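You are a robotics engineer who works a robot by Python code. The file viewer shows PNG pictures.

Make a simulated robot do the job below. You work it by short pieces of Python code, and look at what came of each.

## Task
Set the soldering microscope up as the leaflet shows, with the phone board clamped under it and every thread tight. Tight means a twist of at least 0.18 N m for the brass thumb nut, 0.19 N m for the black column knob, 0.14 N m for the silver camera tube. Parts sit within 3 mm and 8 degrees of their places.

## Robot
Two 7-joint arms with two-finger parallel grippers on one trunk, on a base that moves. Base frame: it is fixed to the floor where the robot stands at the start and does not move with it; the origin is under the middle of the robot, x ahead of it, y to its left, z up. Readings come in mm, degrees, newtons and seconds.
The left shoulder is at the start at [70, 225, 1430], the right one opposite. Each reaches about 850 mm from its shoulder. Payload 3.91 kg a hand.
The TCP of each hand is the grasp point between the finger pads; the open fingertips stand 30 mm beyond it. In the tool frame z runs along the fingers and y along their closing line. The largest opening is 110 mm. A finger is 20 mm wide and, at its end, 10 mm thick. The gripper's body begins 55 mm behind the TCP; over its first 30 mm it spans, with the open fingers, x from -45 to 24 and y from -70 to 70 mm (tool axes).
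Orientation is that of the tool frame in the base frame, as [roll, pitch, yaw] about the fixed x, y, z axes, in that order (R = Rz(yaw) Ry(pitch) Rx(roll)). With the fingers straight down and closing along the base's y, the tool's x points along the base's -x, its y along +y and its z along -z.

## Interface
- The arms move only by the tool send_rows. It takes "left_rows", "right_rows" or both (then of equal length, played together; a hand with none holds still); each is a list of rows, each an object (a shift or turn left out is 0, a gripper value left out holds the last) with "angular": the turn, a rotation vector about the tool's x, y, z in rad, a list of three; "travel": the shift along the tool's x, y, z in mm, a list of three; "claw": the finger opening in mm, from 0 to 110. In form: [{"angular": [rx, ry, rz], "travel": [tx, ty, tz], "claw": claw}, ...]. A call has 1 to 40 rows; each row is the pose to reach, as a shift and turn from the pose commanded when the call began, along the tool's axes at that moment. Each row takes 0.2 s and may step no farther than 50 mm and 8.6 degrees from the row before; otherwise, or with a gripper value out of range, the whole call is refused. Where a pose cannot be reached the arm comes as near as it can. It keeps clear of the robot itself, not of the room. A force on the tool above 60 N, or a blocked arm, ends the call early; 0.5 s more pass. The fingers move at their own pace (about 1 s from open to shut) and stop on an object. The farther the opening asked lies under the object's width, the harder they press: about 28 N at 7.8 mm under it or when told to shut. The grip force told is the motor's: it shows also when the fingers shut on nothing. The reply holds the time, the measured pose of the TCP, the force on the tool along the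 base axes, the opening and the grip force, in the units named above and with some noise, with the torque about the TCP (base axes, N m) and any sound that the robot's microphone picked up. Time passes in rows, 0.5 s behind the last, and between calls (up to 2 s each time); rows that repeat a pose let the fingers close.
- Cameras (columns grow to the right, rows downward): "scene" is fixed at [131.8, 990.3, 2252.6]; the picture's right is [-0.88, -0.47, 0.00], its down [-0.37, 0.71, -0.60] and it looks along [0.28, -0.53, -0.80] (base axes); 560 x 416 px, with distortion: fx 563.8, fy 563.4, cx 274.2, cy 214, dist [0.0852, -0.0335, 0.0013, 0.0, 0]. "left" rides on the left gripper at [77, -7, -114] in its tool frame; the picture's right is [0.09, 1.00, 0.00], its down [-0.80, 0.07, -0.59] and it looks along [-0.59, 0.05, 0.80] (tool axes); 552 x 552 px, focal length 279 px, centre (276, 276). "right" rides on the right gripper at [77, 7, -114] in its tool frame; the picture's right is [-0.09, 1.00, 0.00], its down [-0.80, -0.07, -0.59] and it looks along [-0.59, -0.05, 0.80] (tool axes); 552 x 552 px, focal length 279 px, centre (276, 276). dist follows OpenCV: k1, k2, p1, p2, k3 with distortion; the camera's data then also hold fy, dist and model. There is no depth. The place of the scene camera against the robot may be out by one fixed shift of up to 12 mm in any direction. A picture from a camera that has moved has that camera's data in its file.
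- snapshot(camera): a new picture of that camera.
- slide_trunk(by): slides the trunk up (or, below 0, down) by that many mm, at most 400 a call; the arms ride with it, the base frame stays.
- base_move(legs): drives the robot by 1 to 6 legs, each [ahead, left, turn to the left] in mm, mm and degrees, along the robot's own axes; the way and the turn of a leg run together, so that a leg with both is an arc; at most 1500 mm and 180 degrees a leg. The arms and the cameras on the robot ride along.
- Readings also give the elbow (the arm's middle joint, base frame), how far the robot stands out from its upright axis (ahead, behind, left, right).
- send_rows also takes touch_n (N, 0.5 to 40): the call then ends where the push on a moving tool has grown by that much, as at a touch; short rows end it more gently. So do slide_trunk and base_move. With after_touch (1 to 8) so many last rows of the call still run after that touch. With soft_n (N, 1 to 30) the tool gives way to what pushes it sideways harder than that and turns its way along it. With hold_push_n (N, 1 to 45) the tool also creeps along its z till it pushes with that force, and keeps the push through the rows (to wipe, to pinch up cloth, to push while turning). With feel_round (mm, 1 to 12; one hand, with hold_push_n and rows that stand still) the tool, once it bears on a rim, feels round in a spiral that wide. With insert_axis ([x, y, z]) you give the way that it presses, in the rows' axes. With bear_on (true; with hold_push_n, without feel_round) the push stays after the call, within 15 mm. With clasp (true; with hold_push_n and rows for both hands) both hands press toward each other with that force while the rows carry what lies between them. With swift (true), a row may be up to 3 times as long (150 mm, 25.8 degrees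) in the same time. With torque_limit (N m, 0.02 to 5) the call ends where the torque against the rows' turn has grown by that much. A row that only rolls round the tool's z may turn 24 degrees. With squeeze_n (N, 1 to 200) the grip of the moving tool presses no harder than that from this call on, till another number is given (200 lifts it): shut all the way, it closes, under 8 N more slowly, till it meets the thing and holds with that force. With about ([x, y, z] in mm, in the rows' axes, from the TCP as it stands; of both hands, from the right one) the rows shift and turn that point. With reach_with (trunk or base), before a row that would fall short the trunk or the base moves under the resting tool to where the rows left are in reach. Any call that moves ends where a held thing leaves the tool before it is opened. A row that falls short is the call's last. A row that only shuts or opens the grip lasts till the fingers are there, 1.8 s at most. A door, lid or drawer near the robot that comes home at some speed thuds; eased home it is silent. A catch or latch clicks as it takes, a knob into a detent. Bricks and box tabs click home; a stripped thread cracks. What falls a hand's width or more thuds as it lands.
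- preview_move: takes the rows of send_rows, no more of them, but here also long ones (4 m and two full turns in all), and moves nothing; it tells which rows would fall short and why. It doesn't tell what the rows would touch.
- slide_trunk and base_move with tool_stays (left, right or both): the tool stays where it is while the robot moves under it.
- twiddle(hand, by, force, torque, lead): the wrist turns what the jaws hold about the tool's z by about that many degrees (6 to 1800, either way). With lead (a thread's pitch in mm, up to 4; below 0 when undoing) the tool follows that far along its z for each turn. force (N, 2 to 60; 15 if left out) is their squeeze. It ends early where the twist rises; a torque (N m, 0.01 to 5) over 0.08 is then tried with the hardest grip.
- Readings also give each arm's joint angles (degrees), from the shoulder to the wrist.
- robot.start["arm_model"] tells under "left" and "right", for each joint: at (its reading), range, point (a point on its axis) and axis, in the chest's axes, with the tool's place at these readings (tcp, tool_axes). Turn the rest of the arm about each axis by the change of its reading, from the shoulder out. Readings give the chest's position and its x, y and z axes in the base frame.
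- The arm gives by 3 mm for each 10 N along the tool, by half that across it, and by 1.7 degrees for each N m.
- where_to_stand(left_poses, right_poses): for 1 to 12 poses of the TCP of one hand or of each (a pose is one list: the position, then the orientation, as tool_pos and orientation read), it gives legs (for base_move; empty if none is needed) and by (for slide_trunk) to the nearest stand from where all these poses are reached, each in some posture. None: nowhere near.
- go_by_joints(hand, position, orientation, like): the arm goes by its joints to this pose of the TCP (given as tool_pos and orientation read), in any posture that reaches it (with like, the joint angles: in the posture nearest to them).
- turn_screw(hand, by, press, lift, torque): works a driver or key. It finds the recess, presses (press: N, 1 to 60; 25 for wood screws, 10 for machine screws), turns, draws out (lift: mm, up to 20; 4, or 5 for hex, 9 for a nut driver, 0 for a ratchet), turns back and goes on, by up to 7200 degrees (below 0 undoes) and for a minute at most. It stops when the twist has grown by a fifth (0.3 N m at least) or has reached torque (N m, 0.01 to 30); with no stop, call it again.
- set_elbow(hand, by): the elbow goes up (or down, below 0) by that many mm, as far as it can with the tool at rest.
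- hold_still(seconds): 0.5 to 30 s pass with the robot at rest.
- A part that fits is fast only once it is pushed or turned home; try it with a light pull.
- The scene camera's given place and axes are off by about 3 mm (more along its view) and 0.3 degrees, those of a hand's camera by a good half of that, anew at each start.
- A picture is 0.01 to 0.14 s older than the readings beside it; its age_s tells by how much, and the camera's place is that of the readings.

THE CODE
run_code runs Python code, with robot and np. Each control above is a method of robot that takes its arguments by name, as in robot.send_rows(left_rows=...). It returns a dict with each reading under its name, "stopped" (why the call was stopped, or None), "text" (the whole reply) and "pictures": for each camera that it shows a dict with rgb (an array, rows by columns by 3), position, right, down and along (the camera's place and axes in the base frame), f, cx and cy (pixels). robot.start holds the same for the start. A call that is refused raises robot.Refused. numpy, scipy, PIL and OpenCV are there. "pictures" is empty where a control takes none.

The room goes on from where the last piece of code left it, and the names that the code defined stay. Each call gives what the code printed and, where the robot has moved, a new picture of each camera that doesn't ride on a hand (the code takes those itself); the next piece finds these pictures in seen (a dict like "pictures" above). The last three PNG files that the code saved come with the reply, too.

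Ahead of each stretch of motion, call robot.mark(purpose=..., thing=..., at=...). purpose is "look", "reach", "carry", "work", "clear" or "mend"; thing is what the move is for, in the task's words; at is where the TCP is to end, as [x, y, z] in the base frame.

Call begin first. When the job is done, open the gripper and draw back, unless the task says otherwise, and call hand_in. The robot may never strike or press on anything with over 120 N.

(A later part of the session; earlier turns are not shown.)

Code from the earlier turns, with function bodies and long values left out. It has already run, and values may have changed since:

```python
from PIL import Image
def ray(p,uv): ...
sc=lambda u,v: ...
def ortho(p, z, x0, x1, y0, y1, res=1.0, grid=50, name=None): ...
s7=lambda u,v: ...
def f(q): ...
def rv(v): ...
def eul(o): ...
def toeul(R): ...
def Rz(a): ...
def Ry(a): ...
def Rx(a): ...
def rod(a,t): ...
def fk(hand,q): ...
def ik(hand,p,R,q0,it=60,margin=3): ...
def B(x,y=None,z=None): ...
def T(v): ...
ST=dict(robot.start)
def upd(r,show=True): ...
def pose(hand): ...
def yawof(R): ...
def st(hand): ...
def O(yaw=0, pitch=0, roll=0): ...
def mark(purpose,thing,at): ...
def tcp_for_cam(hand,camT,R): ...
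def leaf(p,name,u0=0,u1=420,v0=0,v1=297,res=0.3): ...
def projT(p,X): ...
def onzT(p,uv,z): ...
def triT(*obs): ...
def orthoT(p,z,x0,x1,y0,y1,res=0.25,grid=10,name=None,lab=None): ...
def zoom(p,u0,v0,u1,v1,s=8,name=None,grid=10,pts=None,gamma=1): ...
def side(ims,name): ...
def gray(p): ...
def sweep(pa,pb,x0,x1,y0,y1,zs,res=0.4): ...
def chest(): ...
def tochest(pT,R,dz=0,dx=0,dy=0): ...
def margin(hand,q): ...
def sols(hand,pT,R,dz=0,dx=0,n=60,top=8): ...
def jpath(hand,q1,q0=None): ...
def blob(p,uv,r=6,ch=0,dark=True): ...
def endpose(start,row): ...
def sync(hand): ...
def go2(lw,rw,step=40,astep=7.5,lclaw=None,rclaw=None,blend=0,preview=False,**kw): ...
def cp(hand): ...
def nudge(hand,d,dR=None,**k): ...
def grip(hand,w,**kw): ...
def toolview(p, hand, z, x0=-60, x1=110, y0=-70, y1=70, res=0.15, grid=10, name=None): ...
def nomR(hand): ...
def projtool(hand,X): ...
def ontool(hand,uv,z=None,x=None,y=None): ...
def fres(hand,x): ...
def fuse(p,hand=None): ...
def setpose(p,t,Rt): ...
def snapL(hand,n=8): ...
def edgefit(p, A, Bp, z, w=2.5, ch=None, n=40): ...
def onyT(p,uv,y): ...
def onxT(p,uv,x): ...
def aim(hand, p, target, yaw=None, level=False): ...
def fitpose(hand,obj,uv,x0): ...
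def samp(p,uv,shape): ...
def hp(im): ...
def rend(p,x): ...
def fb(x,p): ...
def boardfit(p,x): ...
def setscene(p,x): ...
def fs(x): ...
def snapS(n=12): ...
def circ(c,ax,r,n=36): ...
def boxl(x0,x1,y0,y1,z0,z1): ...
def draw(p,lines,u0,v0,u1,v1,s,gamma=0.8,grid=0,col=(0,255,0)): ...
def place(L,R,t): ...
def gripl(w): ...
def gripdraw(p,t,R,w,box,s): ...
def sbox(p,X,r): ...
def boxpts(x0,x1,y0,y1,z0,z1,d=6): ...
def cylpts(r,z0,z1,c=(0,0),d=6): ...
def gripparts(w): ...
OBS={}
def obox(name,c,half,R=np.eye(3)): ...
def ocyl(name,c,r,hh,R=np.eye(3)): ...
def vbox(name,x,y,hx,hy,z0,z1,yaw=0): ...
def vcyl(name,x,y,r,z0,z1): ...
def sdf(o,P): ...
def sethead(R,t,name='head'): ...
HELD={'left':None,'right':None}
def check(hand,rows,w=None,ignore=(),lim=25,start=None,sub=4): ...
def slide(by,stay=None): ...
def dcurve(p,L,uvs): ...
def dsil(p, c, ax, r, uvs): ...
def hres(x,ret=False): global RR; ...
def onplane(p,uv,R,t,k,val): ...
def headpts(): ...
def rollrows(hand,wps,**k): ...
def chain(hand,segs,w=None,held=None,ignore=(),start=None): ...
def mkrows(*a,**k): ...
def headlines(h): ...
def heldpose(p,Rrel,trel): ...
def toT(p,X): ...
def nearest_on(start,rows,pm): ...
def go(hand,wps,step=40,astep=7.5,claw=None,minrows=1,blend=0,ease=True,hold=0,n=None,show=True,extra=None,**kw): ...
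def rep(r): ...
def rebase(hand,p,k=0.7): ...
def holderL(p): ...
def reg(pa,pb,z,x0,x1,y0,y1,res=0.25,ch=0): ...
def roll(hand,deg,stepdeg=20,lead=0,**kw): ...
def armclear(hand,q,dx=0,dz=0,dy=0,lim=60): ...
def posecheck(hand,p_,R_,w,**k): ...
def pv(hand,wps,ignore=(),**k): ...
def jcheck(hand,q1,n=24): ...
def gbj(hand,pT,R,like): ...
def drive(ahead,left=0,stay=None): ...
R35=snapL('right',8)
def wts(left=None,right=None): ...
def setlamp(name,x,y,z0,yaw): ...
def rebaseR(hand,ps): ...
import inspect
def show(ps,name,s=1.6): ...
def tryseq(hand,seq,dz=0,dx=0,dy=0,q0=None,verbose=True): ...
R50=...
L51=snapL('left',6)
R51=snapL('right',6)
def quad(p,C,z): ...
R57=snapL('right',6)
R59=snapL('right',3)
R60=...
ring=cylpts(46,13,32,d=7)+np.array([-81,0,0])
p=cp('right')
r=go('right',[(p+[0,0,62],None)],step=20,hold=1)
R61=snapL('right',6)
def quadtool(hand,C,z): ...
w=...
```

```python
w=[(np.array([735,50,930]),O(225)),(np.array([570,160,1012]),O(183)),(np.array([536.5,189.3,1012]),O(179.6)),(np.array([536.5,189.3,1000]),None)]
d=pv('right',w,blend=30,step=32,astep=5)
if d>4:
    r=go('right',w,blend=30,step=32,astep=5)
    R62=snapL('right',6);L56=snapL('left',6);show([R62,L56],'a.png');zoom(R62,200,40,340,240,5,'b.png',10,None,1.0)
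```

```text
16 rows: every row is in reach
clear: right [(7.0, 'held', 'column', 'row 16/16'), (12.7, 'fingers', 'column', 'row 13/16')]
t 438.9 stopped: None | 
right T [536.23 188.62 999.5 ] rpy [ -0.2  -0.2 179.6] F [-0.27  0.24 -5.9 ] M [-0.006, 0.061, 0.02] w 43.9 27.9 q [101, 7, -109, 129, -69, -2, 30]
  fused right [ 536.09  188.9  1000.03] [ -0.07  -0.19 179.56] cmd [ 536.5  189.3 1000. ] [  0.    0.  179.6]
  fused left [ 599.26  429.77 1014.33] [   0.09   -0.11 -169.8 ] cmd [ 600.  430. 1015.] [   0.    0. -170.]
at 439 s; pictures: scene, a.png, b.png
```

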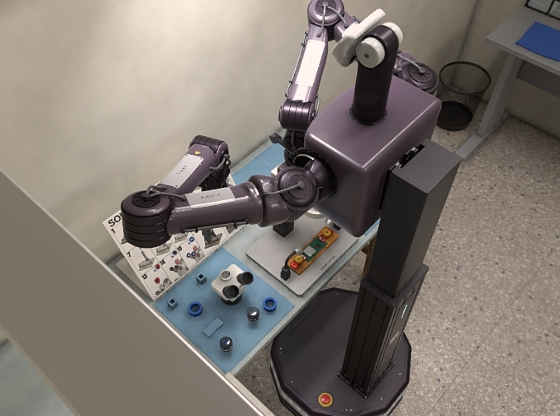

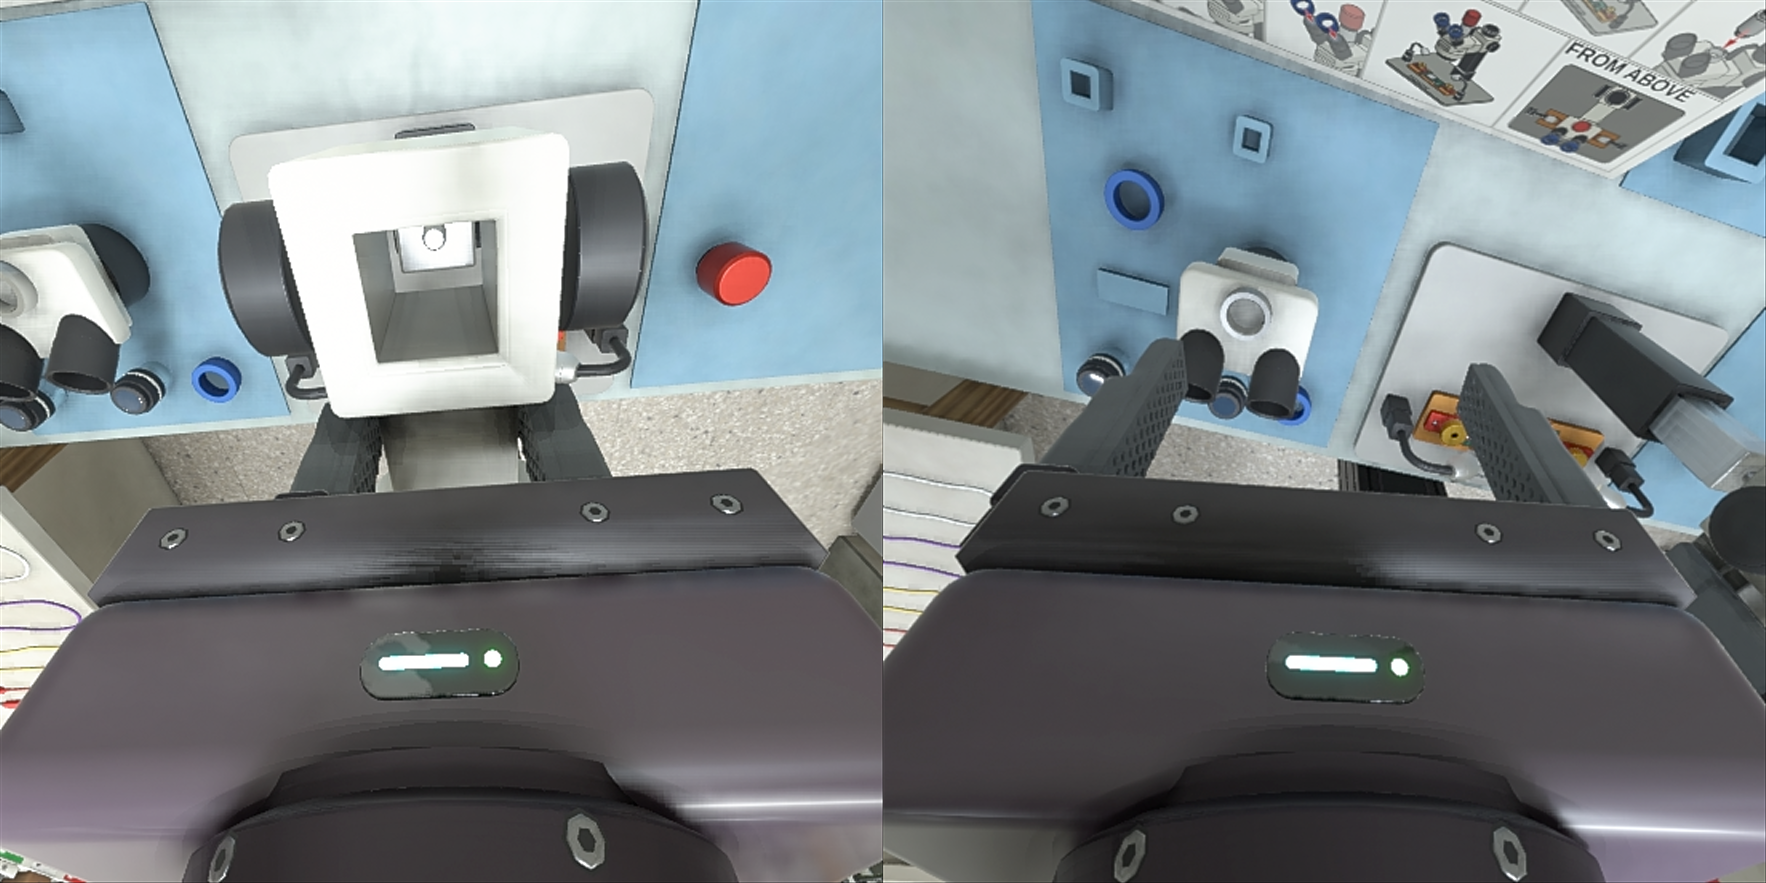

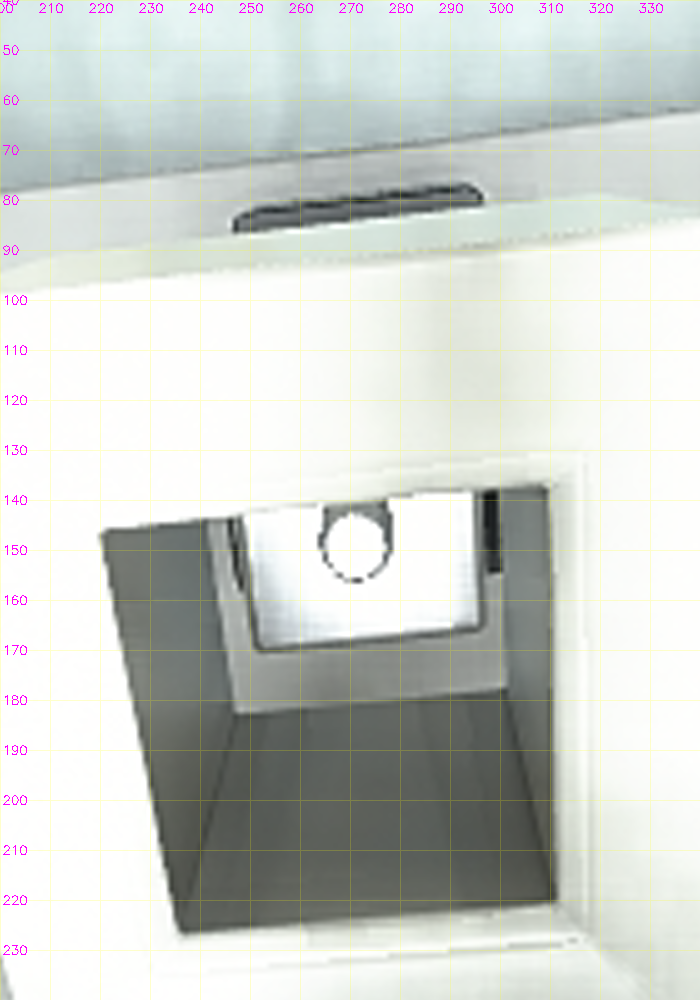

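```python
a=ontool('right',(251,170.6),z=54.5);b=ontool('right',(297,165.8),z=54.5);print(a,b,np.linalg.norm(a-b),(a+b)/2+[13.7,0,0])
print(ontool('right',(271,149.3),z=39))
a=ontool('right',(247,183),z=32);b=ontool('right',(301.3,177.5),z=32);print(a,b,(a+b)/2+[14.2,0,0])
quadtool('right',[(220.3,146.3),(309.8,136.5),(311.3,220.5),(235.7,227)],-18)
```

```text
[ 30.95 -13.8   54.5 ] [31.23 13.19 54.5 ] 26.99305719747536 [44.79 -0.31 54.5 ]
[44.71 -0.38 39.  ]
[ 31.03 -14.24  32.  ] [31.31 14.06 32.  ] [45.37 -0.09 32.  ]
-18 [ 44.92  -0.07 -18.  ] [28.4, 28.5, 28.5, 28.3] [-0.5 -0.1 -0.2  0.2]
at 439 s; pictures: none, as the robot has not moved
```

```python
p=cp('right')+[-0.5,0.3,0]
r=go('right',[(np.array([p[0],p[1],990]),None),(np.array([p[0],p[1],914]),None)],step=4,ease=False,touch_n=12)
R63=snapL('right',4);L57=snapL('left',4);show([R63,L57],'a.png')
```

```text
t 443.5 stopped: stopped in row 21 (right hand): the force on the tool changed by as much as was asked; the commanded pose now lies on the row's line, as far along as the tool got | 
right T [536.11 191.39 924.7 ] rpy [ -0.    0.2 179.5] F [-0.28 -0.9  -4.8 ] M [-0.124, -0.002, -0.04] w 43.9 28.7 q [92, 4, -119, 121, -63, -13, 24]
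  fused right [535.19 190.48 925.83] [  0.02   0.18 179.49] cmd [536.  189.6 924.7] [  0.    0.  179.6]
  fused left [ 599.39  430.55 1012.22] [   0.04   -0.1  -169.83] cmd [ 600.  430. 1015.] [   0.    0. -170.]
at 444 s; pictures: scene, a.png
```

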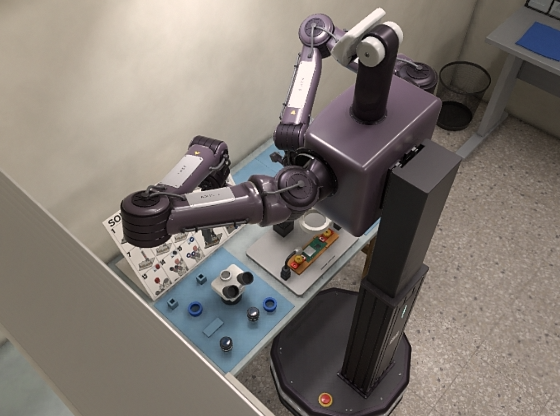

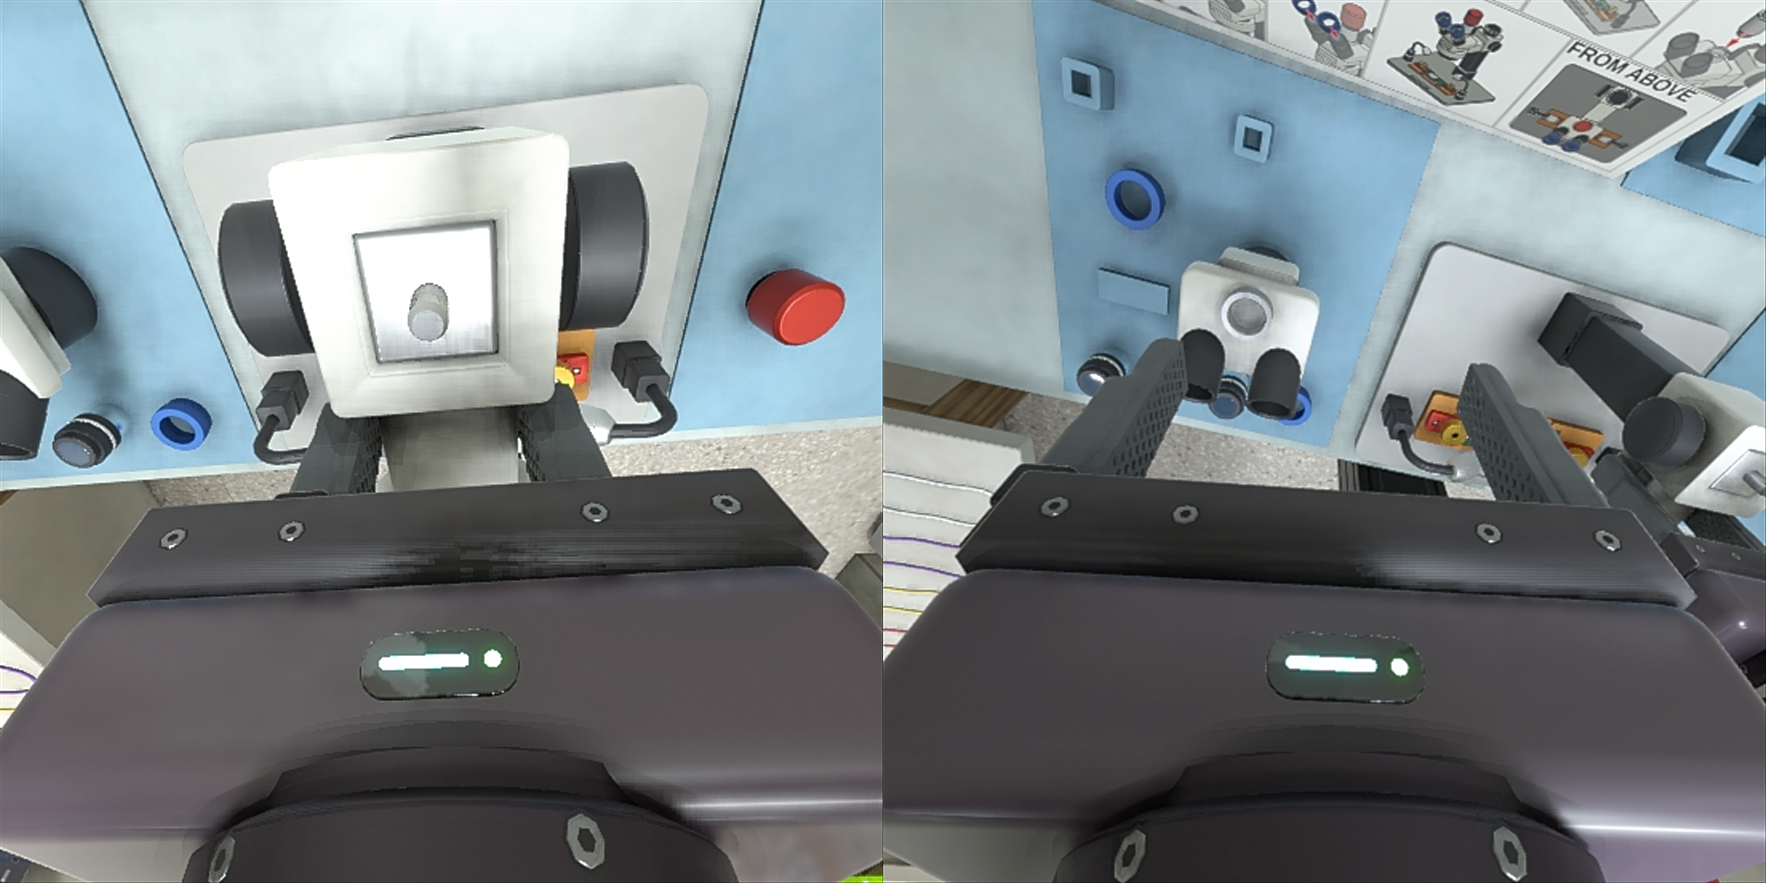

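```python
Image.fromarray(np.hstack([zoom(R50,50,15,135,105,7,None,10,None,0.55),zoom(R51,145,150,220,240,7,None,10,None,0.55),zoom(R35,5,130,90,220,7,None,10,None,0.55)])).save('a.png')
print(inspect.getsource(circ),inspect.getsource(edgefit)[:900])
```

```text
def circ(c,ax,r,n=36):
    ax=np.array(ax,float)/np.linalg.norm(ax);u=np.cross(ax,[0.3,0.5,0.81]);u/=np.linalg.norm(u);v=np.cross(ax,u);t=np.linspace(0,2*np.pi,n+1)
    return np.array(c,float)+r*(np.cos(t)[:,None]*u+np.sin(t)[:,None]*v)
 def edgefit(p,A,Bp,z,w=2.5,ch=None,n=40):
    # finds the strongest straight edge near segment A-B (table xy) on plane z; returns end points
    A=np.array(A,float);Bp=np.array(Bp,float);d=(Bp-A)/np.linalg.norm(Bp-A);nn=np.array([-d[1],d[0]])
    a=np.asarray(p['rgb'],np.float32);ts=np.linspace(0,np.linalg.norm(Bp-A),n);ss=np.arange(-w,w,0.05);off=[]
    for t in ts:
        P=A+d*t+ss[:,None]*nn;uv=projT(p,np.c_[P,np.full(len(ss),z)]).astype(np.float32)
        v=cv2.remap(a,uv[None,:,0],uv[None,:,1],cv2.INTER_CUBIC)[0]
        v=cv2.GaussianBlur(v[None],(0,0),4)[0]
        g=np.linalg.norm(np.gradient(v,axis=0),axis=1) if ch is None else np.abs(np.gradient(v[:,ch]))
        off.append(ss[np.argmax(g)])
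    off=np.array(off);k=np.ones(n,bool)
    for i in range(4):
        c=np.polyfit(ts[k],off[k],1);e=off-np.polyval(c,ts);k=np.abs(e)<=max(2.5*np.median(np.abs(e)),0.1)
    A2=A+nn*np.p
at 444 s; pictures: a.png
```

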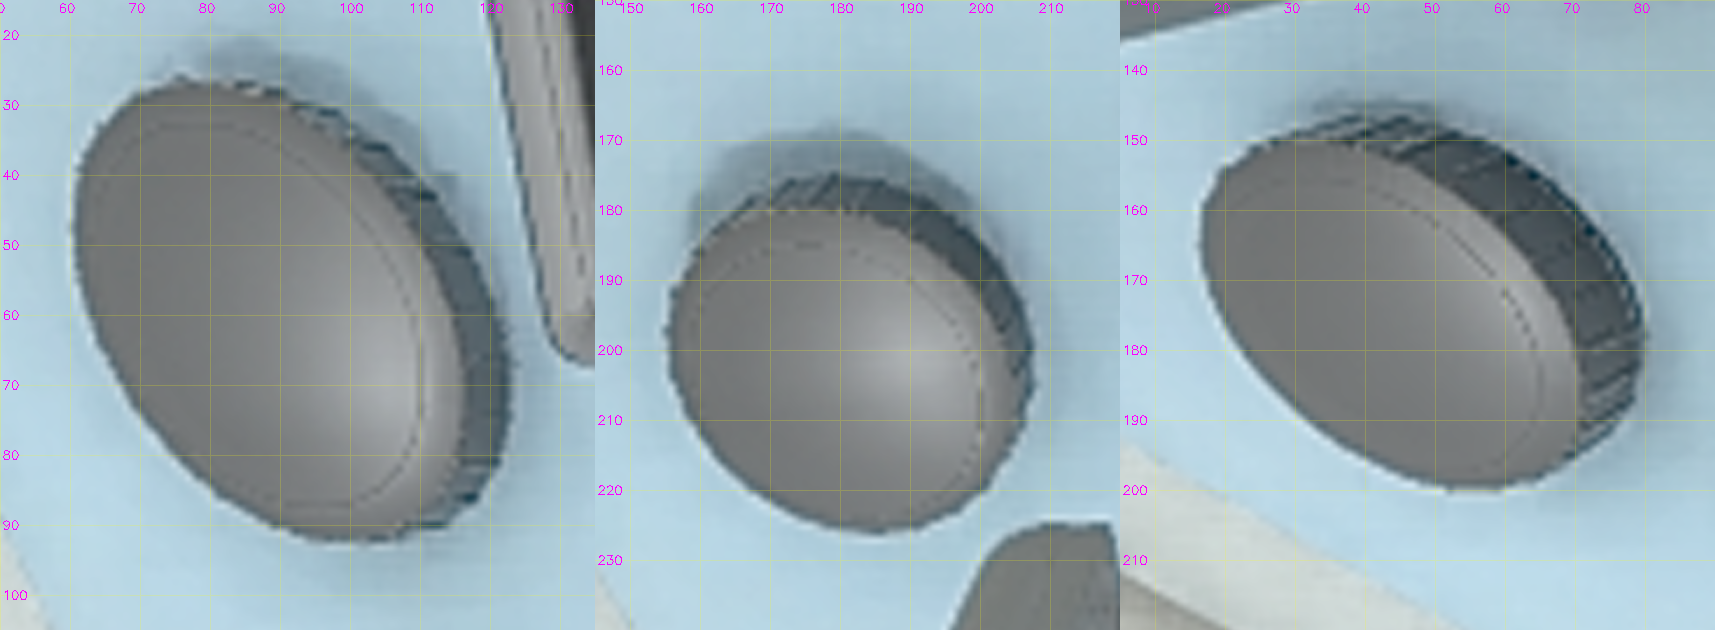

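```python
from scipy.optimize import least_squares
def fitcirc(obs,x0,ax=(0,0,1),fixz=None):
    # obs: list of (picture,[pixels]) lying on one circle; returns centre, radius
    ax=np.array(ax,float)/np.linalg.norm(ax)
    def res(x):
        c=np.array([x[0],x[1],fixz if fixz is not None else x[2]]);o=[]
        for p,px in obs:
            for uv in px:
                oo,dd=ray(p,uv);oo=T(oo);dd=T(dd);t=((c-oo)@ax)/(dd@ax);o.append(np.linalg.norm(oo+t*dd-c)-x[3])
        return np.array(o+[1e-3*(x[2]-x0[2])])
    s=least_squares(res,x0);print(s.x,'rms',np.sqrt(np.mean(s.fun**2)));return s.x
k1=fitcirc([(R50,[(80,27),(95,32.5),(108,45),(116.3,68),(113,86),(100,92.3),(60.5,48),(65,33)]),(R51,[(177,180),(192,185),(204,200),(204,215),(185,226),(155.5,197),(163,185)]),(R35,[(30,149.5),(50,155),(65,169),(70.7,185),(66,197),(55,200),(16.5,165),(20,154)])],[815,-190,738,21])
k2=fitcirc([(R50,[(108,40),(118,54),(123,72),(119,85)]),(R51,[(180,175),(195,179),(205,191),(207.5,203)]),(R35,[(45,146.5),(60,151),(73,163),(80,179),(77,190)])],[815,-190,727,21])
```

```text
[ 813.85 -189.34  742.93   23.58] rms 0.33200015950198314
[ 815.06 -189.37  725.24   22.99] rms 0.5805554955561447
at 444 s; pictures: none, as the robot has not moved
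```

```python
mark('clear','white focus bracket',[536,190,1000])
grip('right',68);HELD['right']=None
vbox('bracket',581,190,27,27,893,946,0);vbox('bracket',581,190,19,48,900,939,0);vbox('bracket',524.5,190,30,22,893,922,0);vcyl('bracket',456,190,46,893,912)
OBS.pop('knob');vcyl('knob',814.3,-189.3,23.5,725,746)
p=cp('right')
w=[(np.array([p[0],p[1],1000]),None),(np.array([640,20,990]),O(150)),(np.array([814.8,-189.8,815]),O(90),70)]
d=pv('right',w,blend=35)
if d>8:
    go('right',w[:1],step=30)
    R64=snapL('right',6)
    mark('reach','black column knob',[814.3,-189.3,758])
    go('right',w[1:],blend=60)
    R65=snapL('right',6);show([R64,R65],'a.png');zoom(R65,225,140,335,250,8,'b.png',10,None,0.55)
```

```text
t 444.6 stopped: None | 
right T [534.88 192.51 925.3 ] rpy [ -0.    0.1 179.5] F [ 0.24 -0.14  0.3 ] M [-0.022, 0.005, 0.03] w 67.8 0.2 q [92, 4, -119, 121, -64, -13, 24]
16 rows: every row is in reach
clear: right [(6.6, 'fingers', 'column', 'row 4/16'), (7.3, 'fingers', 'bracket', 'row 2/16'), (20.7, 'fingers', 'sleeve', 'row 1/16')]
at 445 s; pictures: scene
```

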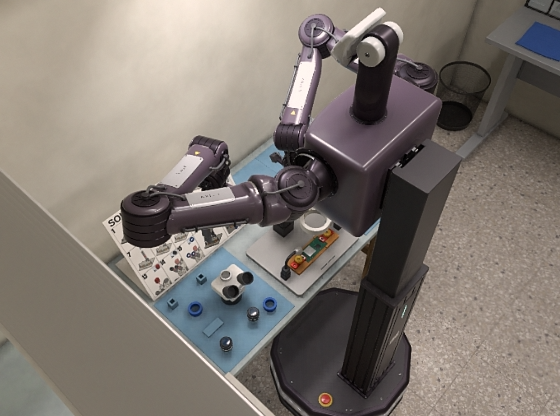

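```python
p=cp('right')
go('right',[(np.array([p[0]-1,p[1]+0.5,1005]),None)],step=30)
R64=snapL('right',6)
w=[(np.array([620,20,995]),O(150)),(np.array([814.8,-189.8,815]),O(90),70)]
d=pv('right',w,blend=60)
if d>8:
    mark('reach','black column knob',[814.3,-189.3,758])
    go('right',w,blend=60)
    R65=snapL('right',6);show([R64,R65],'a.png');zoom(R65,225,140,335,250,8,'b.png',10,None,0.55)
```

```text
t 445.9 stopped: None | 
right T [ 533.12  190.59 1005.6 ] rpy [ -0.    0.2 179.5] F [-0.18 -0.88  0.7 ] M [-0.024, 0.014, -0.01] w 67.8 0.0 q [101, 7, -108, 129, -71, -2, 30]
  fused right [ 533.53  191.53 1006.72] [  0.01   0.13 179.46] cmd [ 535.   190.1 1005. ] [  0.    0.  179.6]
15 rows: every row is in reach
clear: right [(12.2, 'fingers', 'column', 'row 2/15'), (24.8, 'fingers', 'bracket', 'row 3/15')]
t 449.5 stopped: None | 
right T [ 813.37 -188.7   814.4 ] rpy [ 0.  -0.4 89.9] F [ 0.05  0.22 -0.4 ] M [-0.015, 0.017, -0.03] w 70.0 0.1 q [77, 42, -120, 60, -51, 10, 24]
  fused right [ 813.14 -189.11  816.18] [-0.06 -0.41 89.91] cmd [ 814.8 -189.8  815. ] [ 0.  0. 90.]
at 450 s; pictures: scene, a.png, b.png
```

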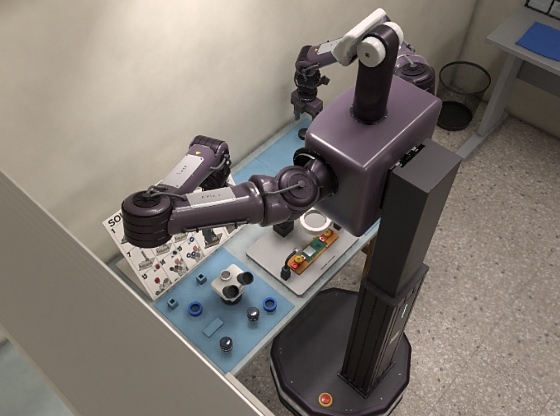

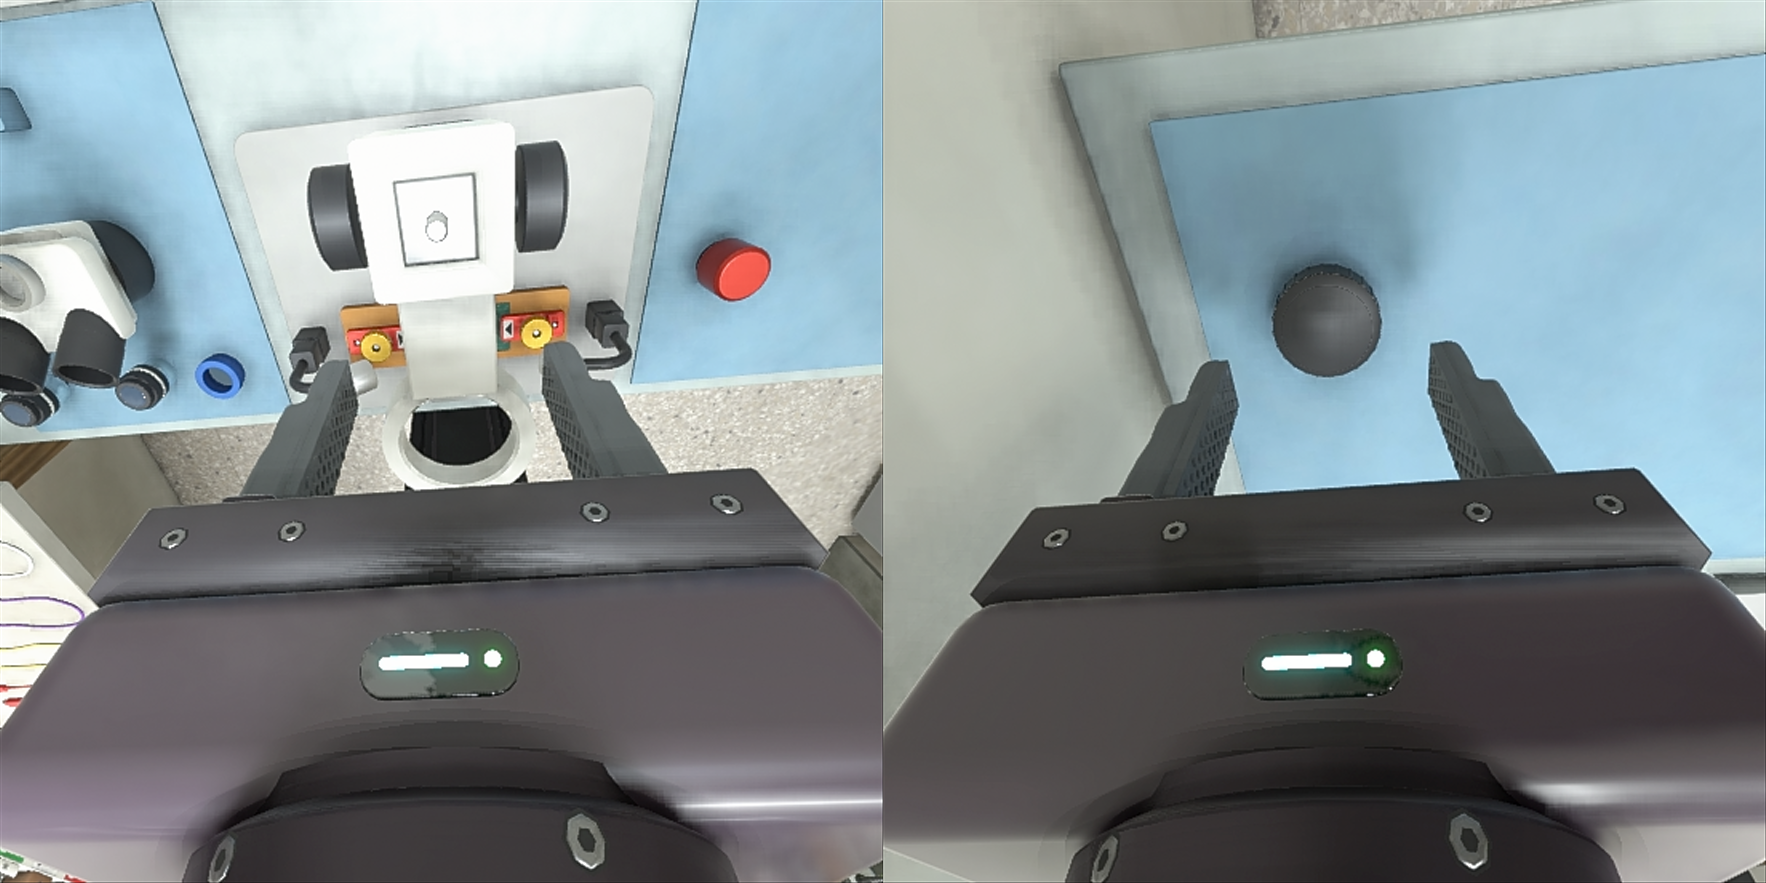

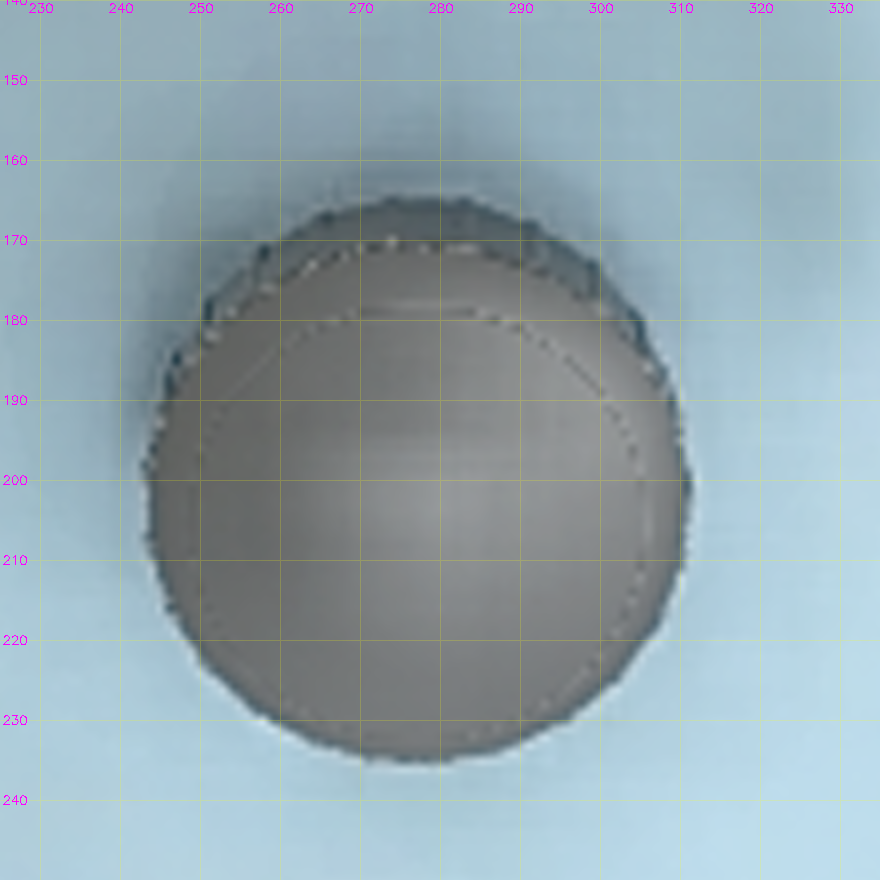

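```python
kp=[(277,170.3),(295,175.5),(307,187),(311,201),(308,215),(297,229),(278,235),(260,230.5),(247,217),(243.2,201),(248,186),(260,175)]
for z in (740,743): k=fitcirc([(R65,kp)],[814,-189,z,23],fixz=z)
k=fitcirc([(R65,kp),(R51,[(177,180),(192,185),(204,200),(204,215),(185,226),(155.5,197),(163,185)]),(R50,[(80,27),(95,32.5),(108,45),(116.3,68),(113,86),(100,92.3),(60.5,48),(65,33)])],[815,-190,738,21])
k2=fitcirc([(R65,[(278,164.7),(290,167.3),(299,172.5),(305,180),(266,166.5),(257,171),(251,178)])],[814,-189,725,23],fixz=725)
```

```text
[ 814.36 -188.33  740.     24.04] rms 0.1229040472202951
[ 814.25 -189.57  743.     23.66] rms 0.12095680843644085
[ 814.29 -189.25  742.46   23.66] rms 0.24297658096907557
[ 814.35 -187.64  725.     24.38] rms 0.1293835297367082
at 450 s; pictures: none, as the robot has not moved
```

```python
r=go('right',[(np.array([815.8,-189.9,790]),O(90),60),(np.array([815.8,-189.9,758.5]),None)],step=20)
R66=snapL('right',6);zoom(R66,215,160,345,290,7,'b.png',10,None,0.55)
```

```text
t 451.5 stopped: None | 
right T [ 815.22 -189.04  757.7 ] rpy [ 0.  -0.4 89.9] F [-0.41 -0.01  0.4 ] M [0.0, 0.0, -0.03] w 59.9 0.1 q [69, 34, -120, 46, -46, 14, 22]
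  fused right [ 814.57 -188.94  759.19] [-0.05 -0.34 89.92] cmd [ 815.8 -189.9  758.5] [ 0.  0. 90.]
at 451 s; pictures: scene, b.png
```

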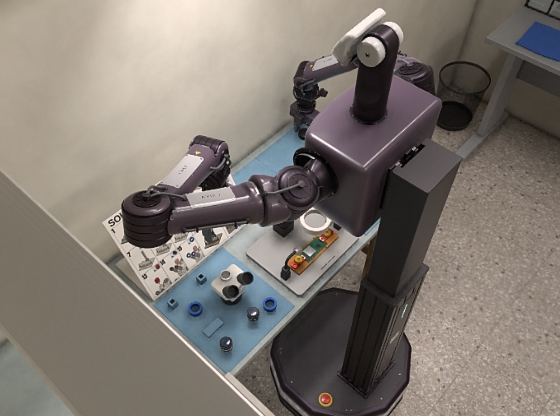

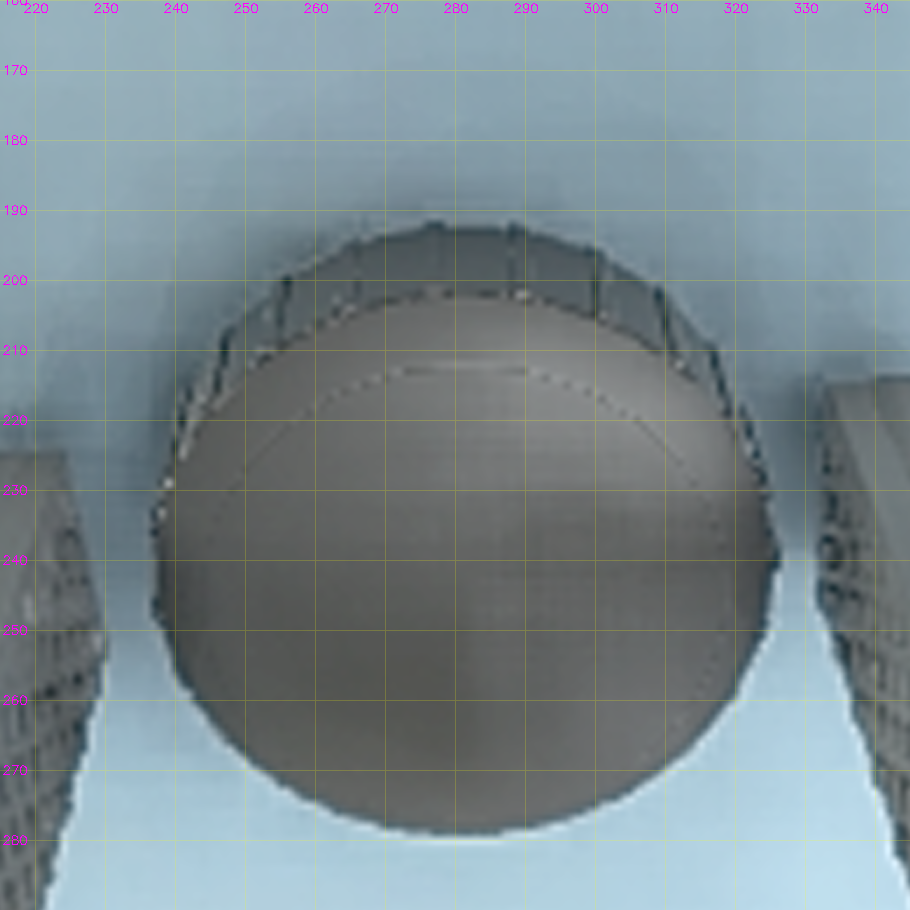

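```python
kq=[(281,201.8),(300,204.5),(316,215),(324.5,231),(325.5,245),(240,255),(237,238),(243,219),(255,208.5),(268,203)]
for z in (741,742.5,744): k=fitcirc([(R66,kq)],[814,-189,z,23],fixz=z)
k=fitcirc([(R66,kq),(R65,kp)],[814,-189,742,23])
k=fitcirc([(R66,[(281,212.3),(295,214),(306,220),(316,230),(262,217.5),(253,224),(248,230)]),(R65,[(278,178.5),(290,181),(300,189),(305.5,203),(300,222),(250,200),(260,183.5)])],[814,-189,746,20])
print(T(R66['ft']))
```

```text
[ 813.54 -190.02  741.     24.04] rms 0.17907929150484303
[ 813.49 -190.89  742.5    23.77] rms 0.17703568648849263
[ 813.44 -191.76  744.     23.5 ] rms 0.1749920814721505
[ 814.24 -185.54  732.9    25.14] rms 0.4143223769431334
[ 814.04 -184.86  735.     20.8 ] rms 0.3649236438521695
[ 814.57 -188.94  759.19]
at 451 s; pictures: none, as the robot has not moved
```

```python
def fittool(hand,px,z):
    P=np.array([ontool(hand,c,z=z) for c in px])[:,:2]
    s=least_squares(lambda x:np.linalg.norm(P-x[:2],axis=1)-x[2],[*P.mean(0)*0,20]);print('z',z,s.x,'rms',np.sqrt(np.mean(s.fun**2)));return s.x
lo=[(282,192.3),(292,192.8),(300,195.5),(309,201),(317,209),(270,193.3),(265,195),(256,199.7),(247,207.5)]
for z in (32,33,34,35): fittool('right',lo,z);print(ontool('right',(282,192.3),z=z))
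for z in (16,18,20): fittool('right',kq,z)
```

```text
z 32 [-0.14  1.16 24.92] rms 0.09224879772534061
[24.47  3.56 32.  ]
z 33 [-0.67  1.13 25.09] rms 0.09288182434686235
[24.11  3.55 33.  ]
z 34 [-1.19  1.1  25.26] rms 0.09351485096838327
[23.75  3.53 34.  ]
z 35 [-1.72  1.08 25.43] rms 0.0941478775899044
[23.4   3.52 35.  ]
z 16 [ 2.39  1.12 23.64] rms 0.19068814010473495
z 18 [ 1.24  1.05 24.01] rms 0.19362798722127622
z 20 [ 0.1   0.99 24.37] rms 0.19656783433783112
at 451 s; pictures: none, as the robot has not moved
```

```python
grip('right',0)
OBS.pop('knob');HELD['right']=cylpts(24,12,34,d=6)
w=[(np.array([812,-186,830]),None),(np.array([625,90,1012]),O(205)),(np.array([581.5,189.3,1012]),O(250)),(np.array([581.5,189.3,1003]),None)]
d=pv('right',w,blend=30)
tryseq('right',[(w[1][0],w[1][1]),(w[2][0],w[2][1]),((581.5,189.3,985),O(150)),((581.5,189.3,985),O(50))]);
```

```text
t 452.6 stopped: None | 
right T [ 816.11 -190.04  757.7 ] rpy [ 0.1 -0.4 89.9] F [ 0.24 -0.14  0.8 ] M [-0.027, 0.024, 0.0] w 46.9 28.1 q [68, 34, -121, 45, -46, 14, 22]
25 rows: every row is in reach
clear: right [(5.3, 'held', 'table', 'row 1/25'), (8.0, 'held', 'column', 'row 25/25'), (9.3, 'fingers', 'table', 'row 1/25'), (20.9, 'fingers', 'column', 'row 23/25'), (23.0, 'held', 'bracket', 'row 25/25')]
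right dz 0 dx 0 dy 0
     [625, 90, 1012] [0.0, 0.0, -155.0] (True, 17, [109, 30, -118, 127, -66, 2, -22])
     [582.0, 189.0, 1012.0] [0.0, 0.0, -110.0] (True, 20, [109, 9, -113, 123, -63, 5, -49])
     [582.0, 189.0, 985.0] [0.0, 0.0, 150.0] (True, 12, [96, 11, -109, 119, -72, -3, 47])
     [582.0, 189.0, 985.0] [0.0, 0.0, 50.0] (True, 3, [88, 13, -101, 118, -80, -8, 144])
at 453 s; pictures: scene
```

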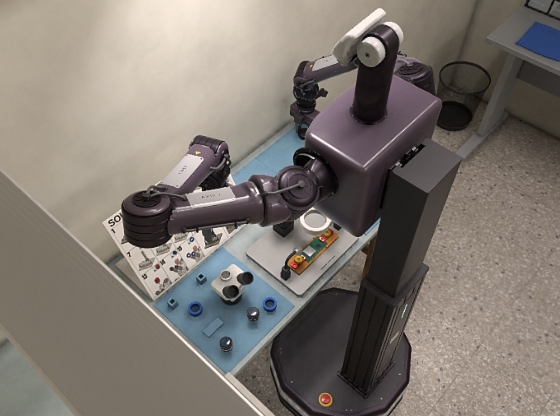

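```python
mark('carry','black column knob',[581,190,985])
r=go('right',w,blend=30)
R67=snapL('right',6);L58=snapL('left',6);show([R67,L58],'a.png');zoom(R67,195,130,365,300,5.5,'b.png',10,None,1.0);zoom(R64,205,65,365,200,6,'c.png',10,None,2.0)
```

```text
t 458.0 stopped: None | 
right T [ 581.41  192.68 1004.1 ] rpy [  -0.3    0.4 -110.1] F [-0.22  0.05 -0.5 ] M [0.027, -0.024, 0.0] w 46.9 28.0 q [104, 10, -112, 123, -66, 1, -49]
  fused right [ 580.95  192.91 1004.6 ] [  -0.26    0.33 -110.02] cmd [ 581.5  189.3 1003. ] [   0.    0. -110.]
  fused left [ 598.6   429.37 1013.54] [   0.13   -0.05 -169.85] cmd [ 600.  430. 1015.] [   0.    0. -170.]
at 458 s; pictures: scene, a.png, b.png, c.png
```

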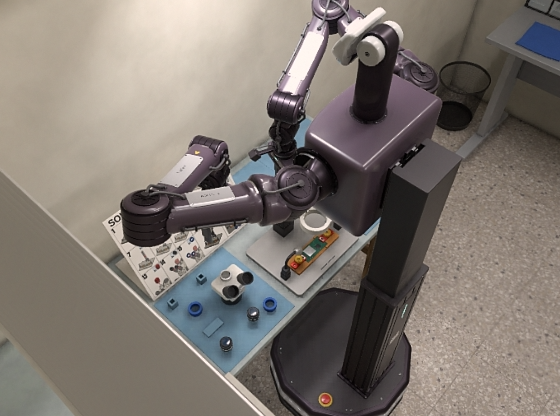

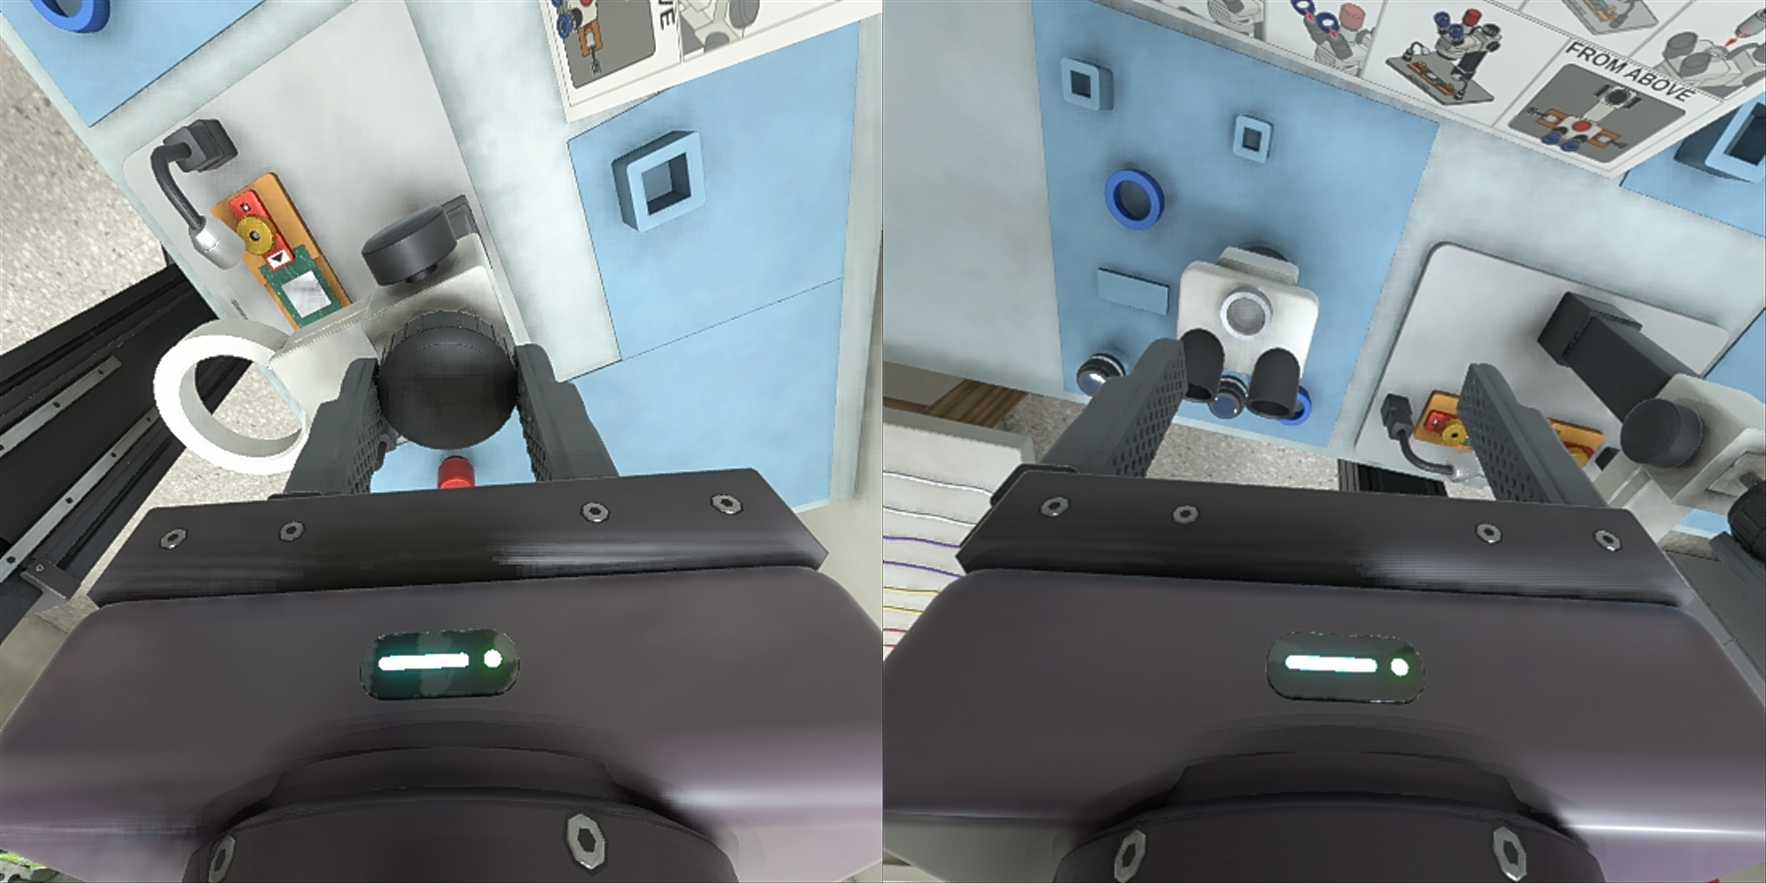

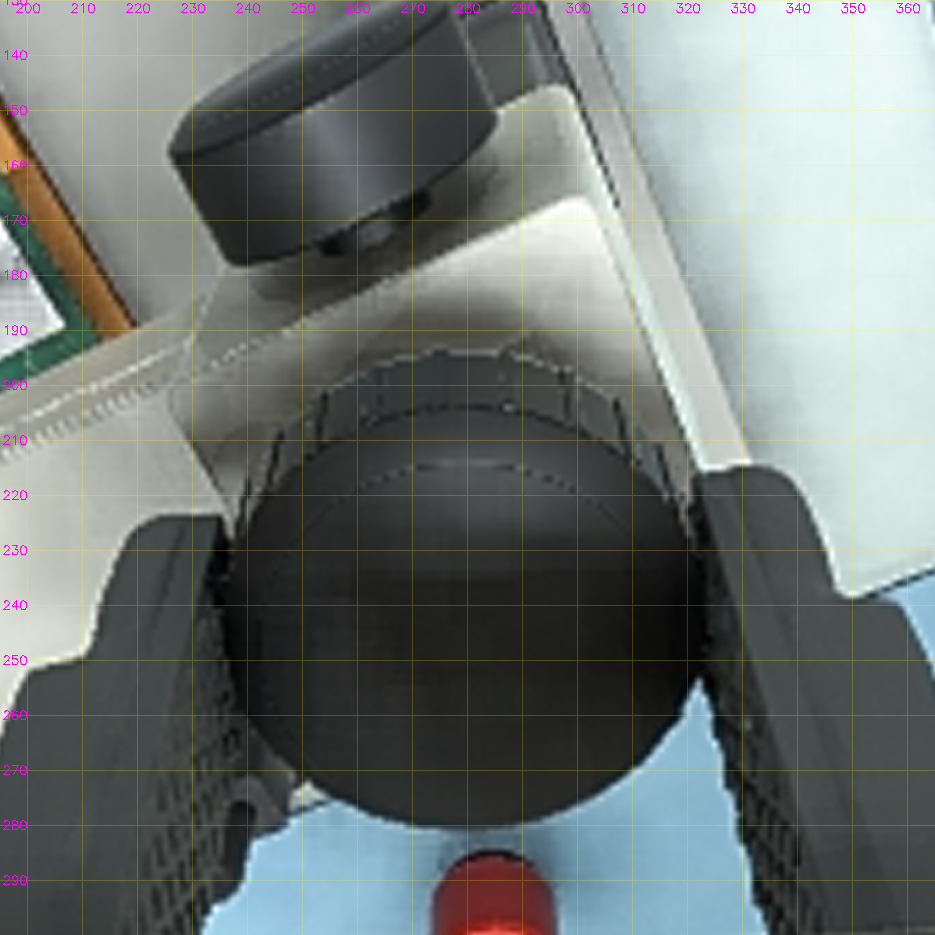

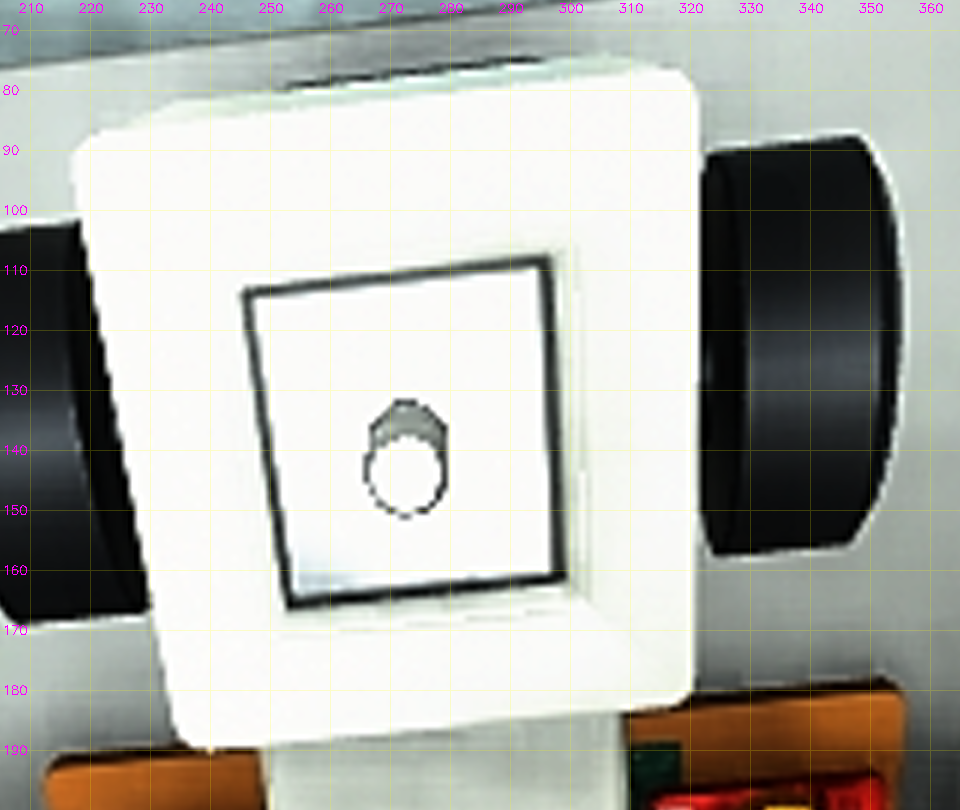

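```python
for z in (945,947): P=quad(R64,[(216.3,87.7),(321.5,75.3),(320.3,182),(235.5,191)],z)
for z in (958,961): print('stud',onzT(R64,(272.5,144.2),z))
print(triT((R64,(272.5,144.2)),(R57,(279.8,216.6)),(L51,(277.3,225.7))))
for z in (944,946,948):
    a,b=onzT(R67,(301.8,164.8),z),onzT(R67,(224.7,202.5),z);print(z,a,b,np.linalg.norm(a-b),(a+b)/2-[0,27.2,0])
lo=[(280,193.8),(290,194.5),(298,197.3),(307,202),(315.5,211),(268,195),(263,197),(254,201.5),(245,209)]
for z in (33,34): fittool('right',lo,z);print(ontool('right',(280,193.8),z=z))
kq2=[(279,203.8),(298,206.5),(314,217),(322,232),(323,246),(238,256),(235.3,239),(241,221),(253,210.5),(266,205)]
for z in (17,18): fittool('right',kq2,z)
print(toT(R67,[0,0,34]))
```

```text
945 [578.76 190.43 945.  ] [54.7, 54.4, 53.9, 55.0] [-0.2 -1.   0.4 -0.2]
947 [579.12 190.37 947.  ] [54.1, 53.8, 53.3, 54.4] [-0.2 -1.   0.4 -0.2]
stud [578.74 190.78 958.  ]
stud [579.32 190.69 961.  ]
(array([580.82, 189.62, 962.22]), [1.6, 1.0, 1.5])
944 [606.43 215.79 944.  ] [552.1  215.25 944.  ] 54.334202208017246 [579.26 188.32 944.  ]
946 [606.5  216.32 946.  ] [552.79 215.79 946.  ] 53.71231105367744 [579.64 188.86 946.  ]
948 [606.57 216.86 948.  ] [553.48 216.33 948.  ] 53.090419899337526 [580.02 189.39 948.  ]
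z 33 [-1.84  0.05 25.42] rms 0.10601129178727356
[23.39  2.41 33.  ]
z 34 [-2.38  0.01 25.59] rms 0.10673380095798603
[23.03  2.39 34.  ]
z 17 [ 0.99 -0.08 23.75] rms 0.1962454308804641
z 18 [ 0.41 -0.12 23.93] rms 0.1977466209765491
[580.87 193.15 970.6 ]
at 458 s; pictures: none, as the robot has not moved
```

```python
p=cp('right')+[-0.9,-4.2,0]
r=go('right',[(np.array([p[0],p[1],997.5]),None)],step=4)
R68=snapL('right',6);zoom(R68,195,130,365,300,5.5,'b.png',10,None,1.0)
```

```text
t 458.8 stopped: None | 
right T [580.64 188.54 998.  ] rpy [  -0.2    0.3 -110.1] F [-0.54  0.48 -0.5 ] M [0.022, -0.005, 0.0] w 46.9 27.6 q [104, 10, -113, 123, -66, 0, -50]
  fused right [579.79 188.48 998.91] [  -0.2     0.3  -110.11] cmd [580.6 185.1 997.5] [   0.    0. -110.]
at 459 s; pictures: scene, b.png
```

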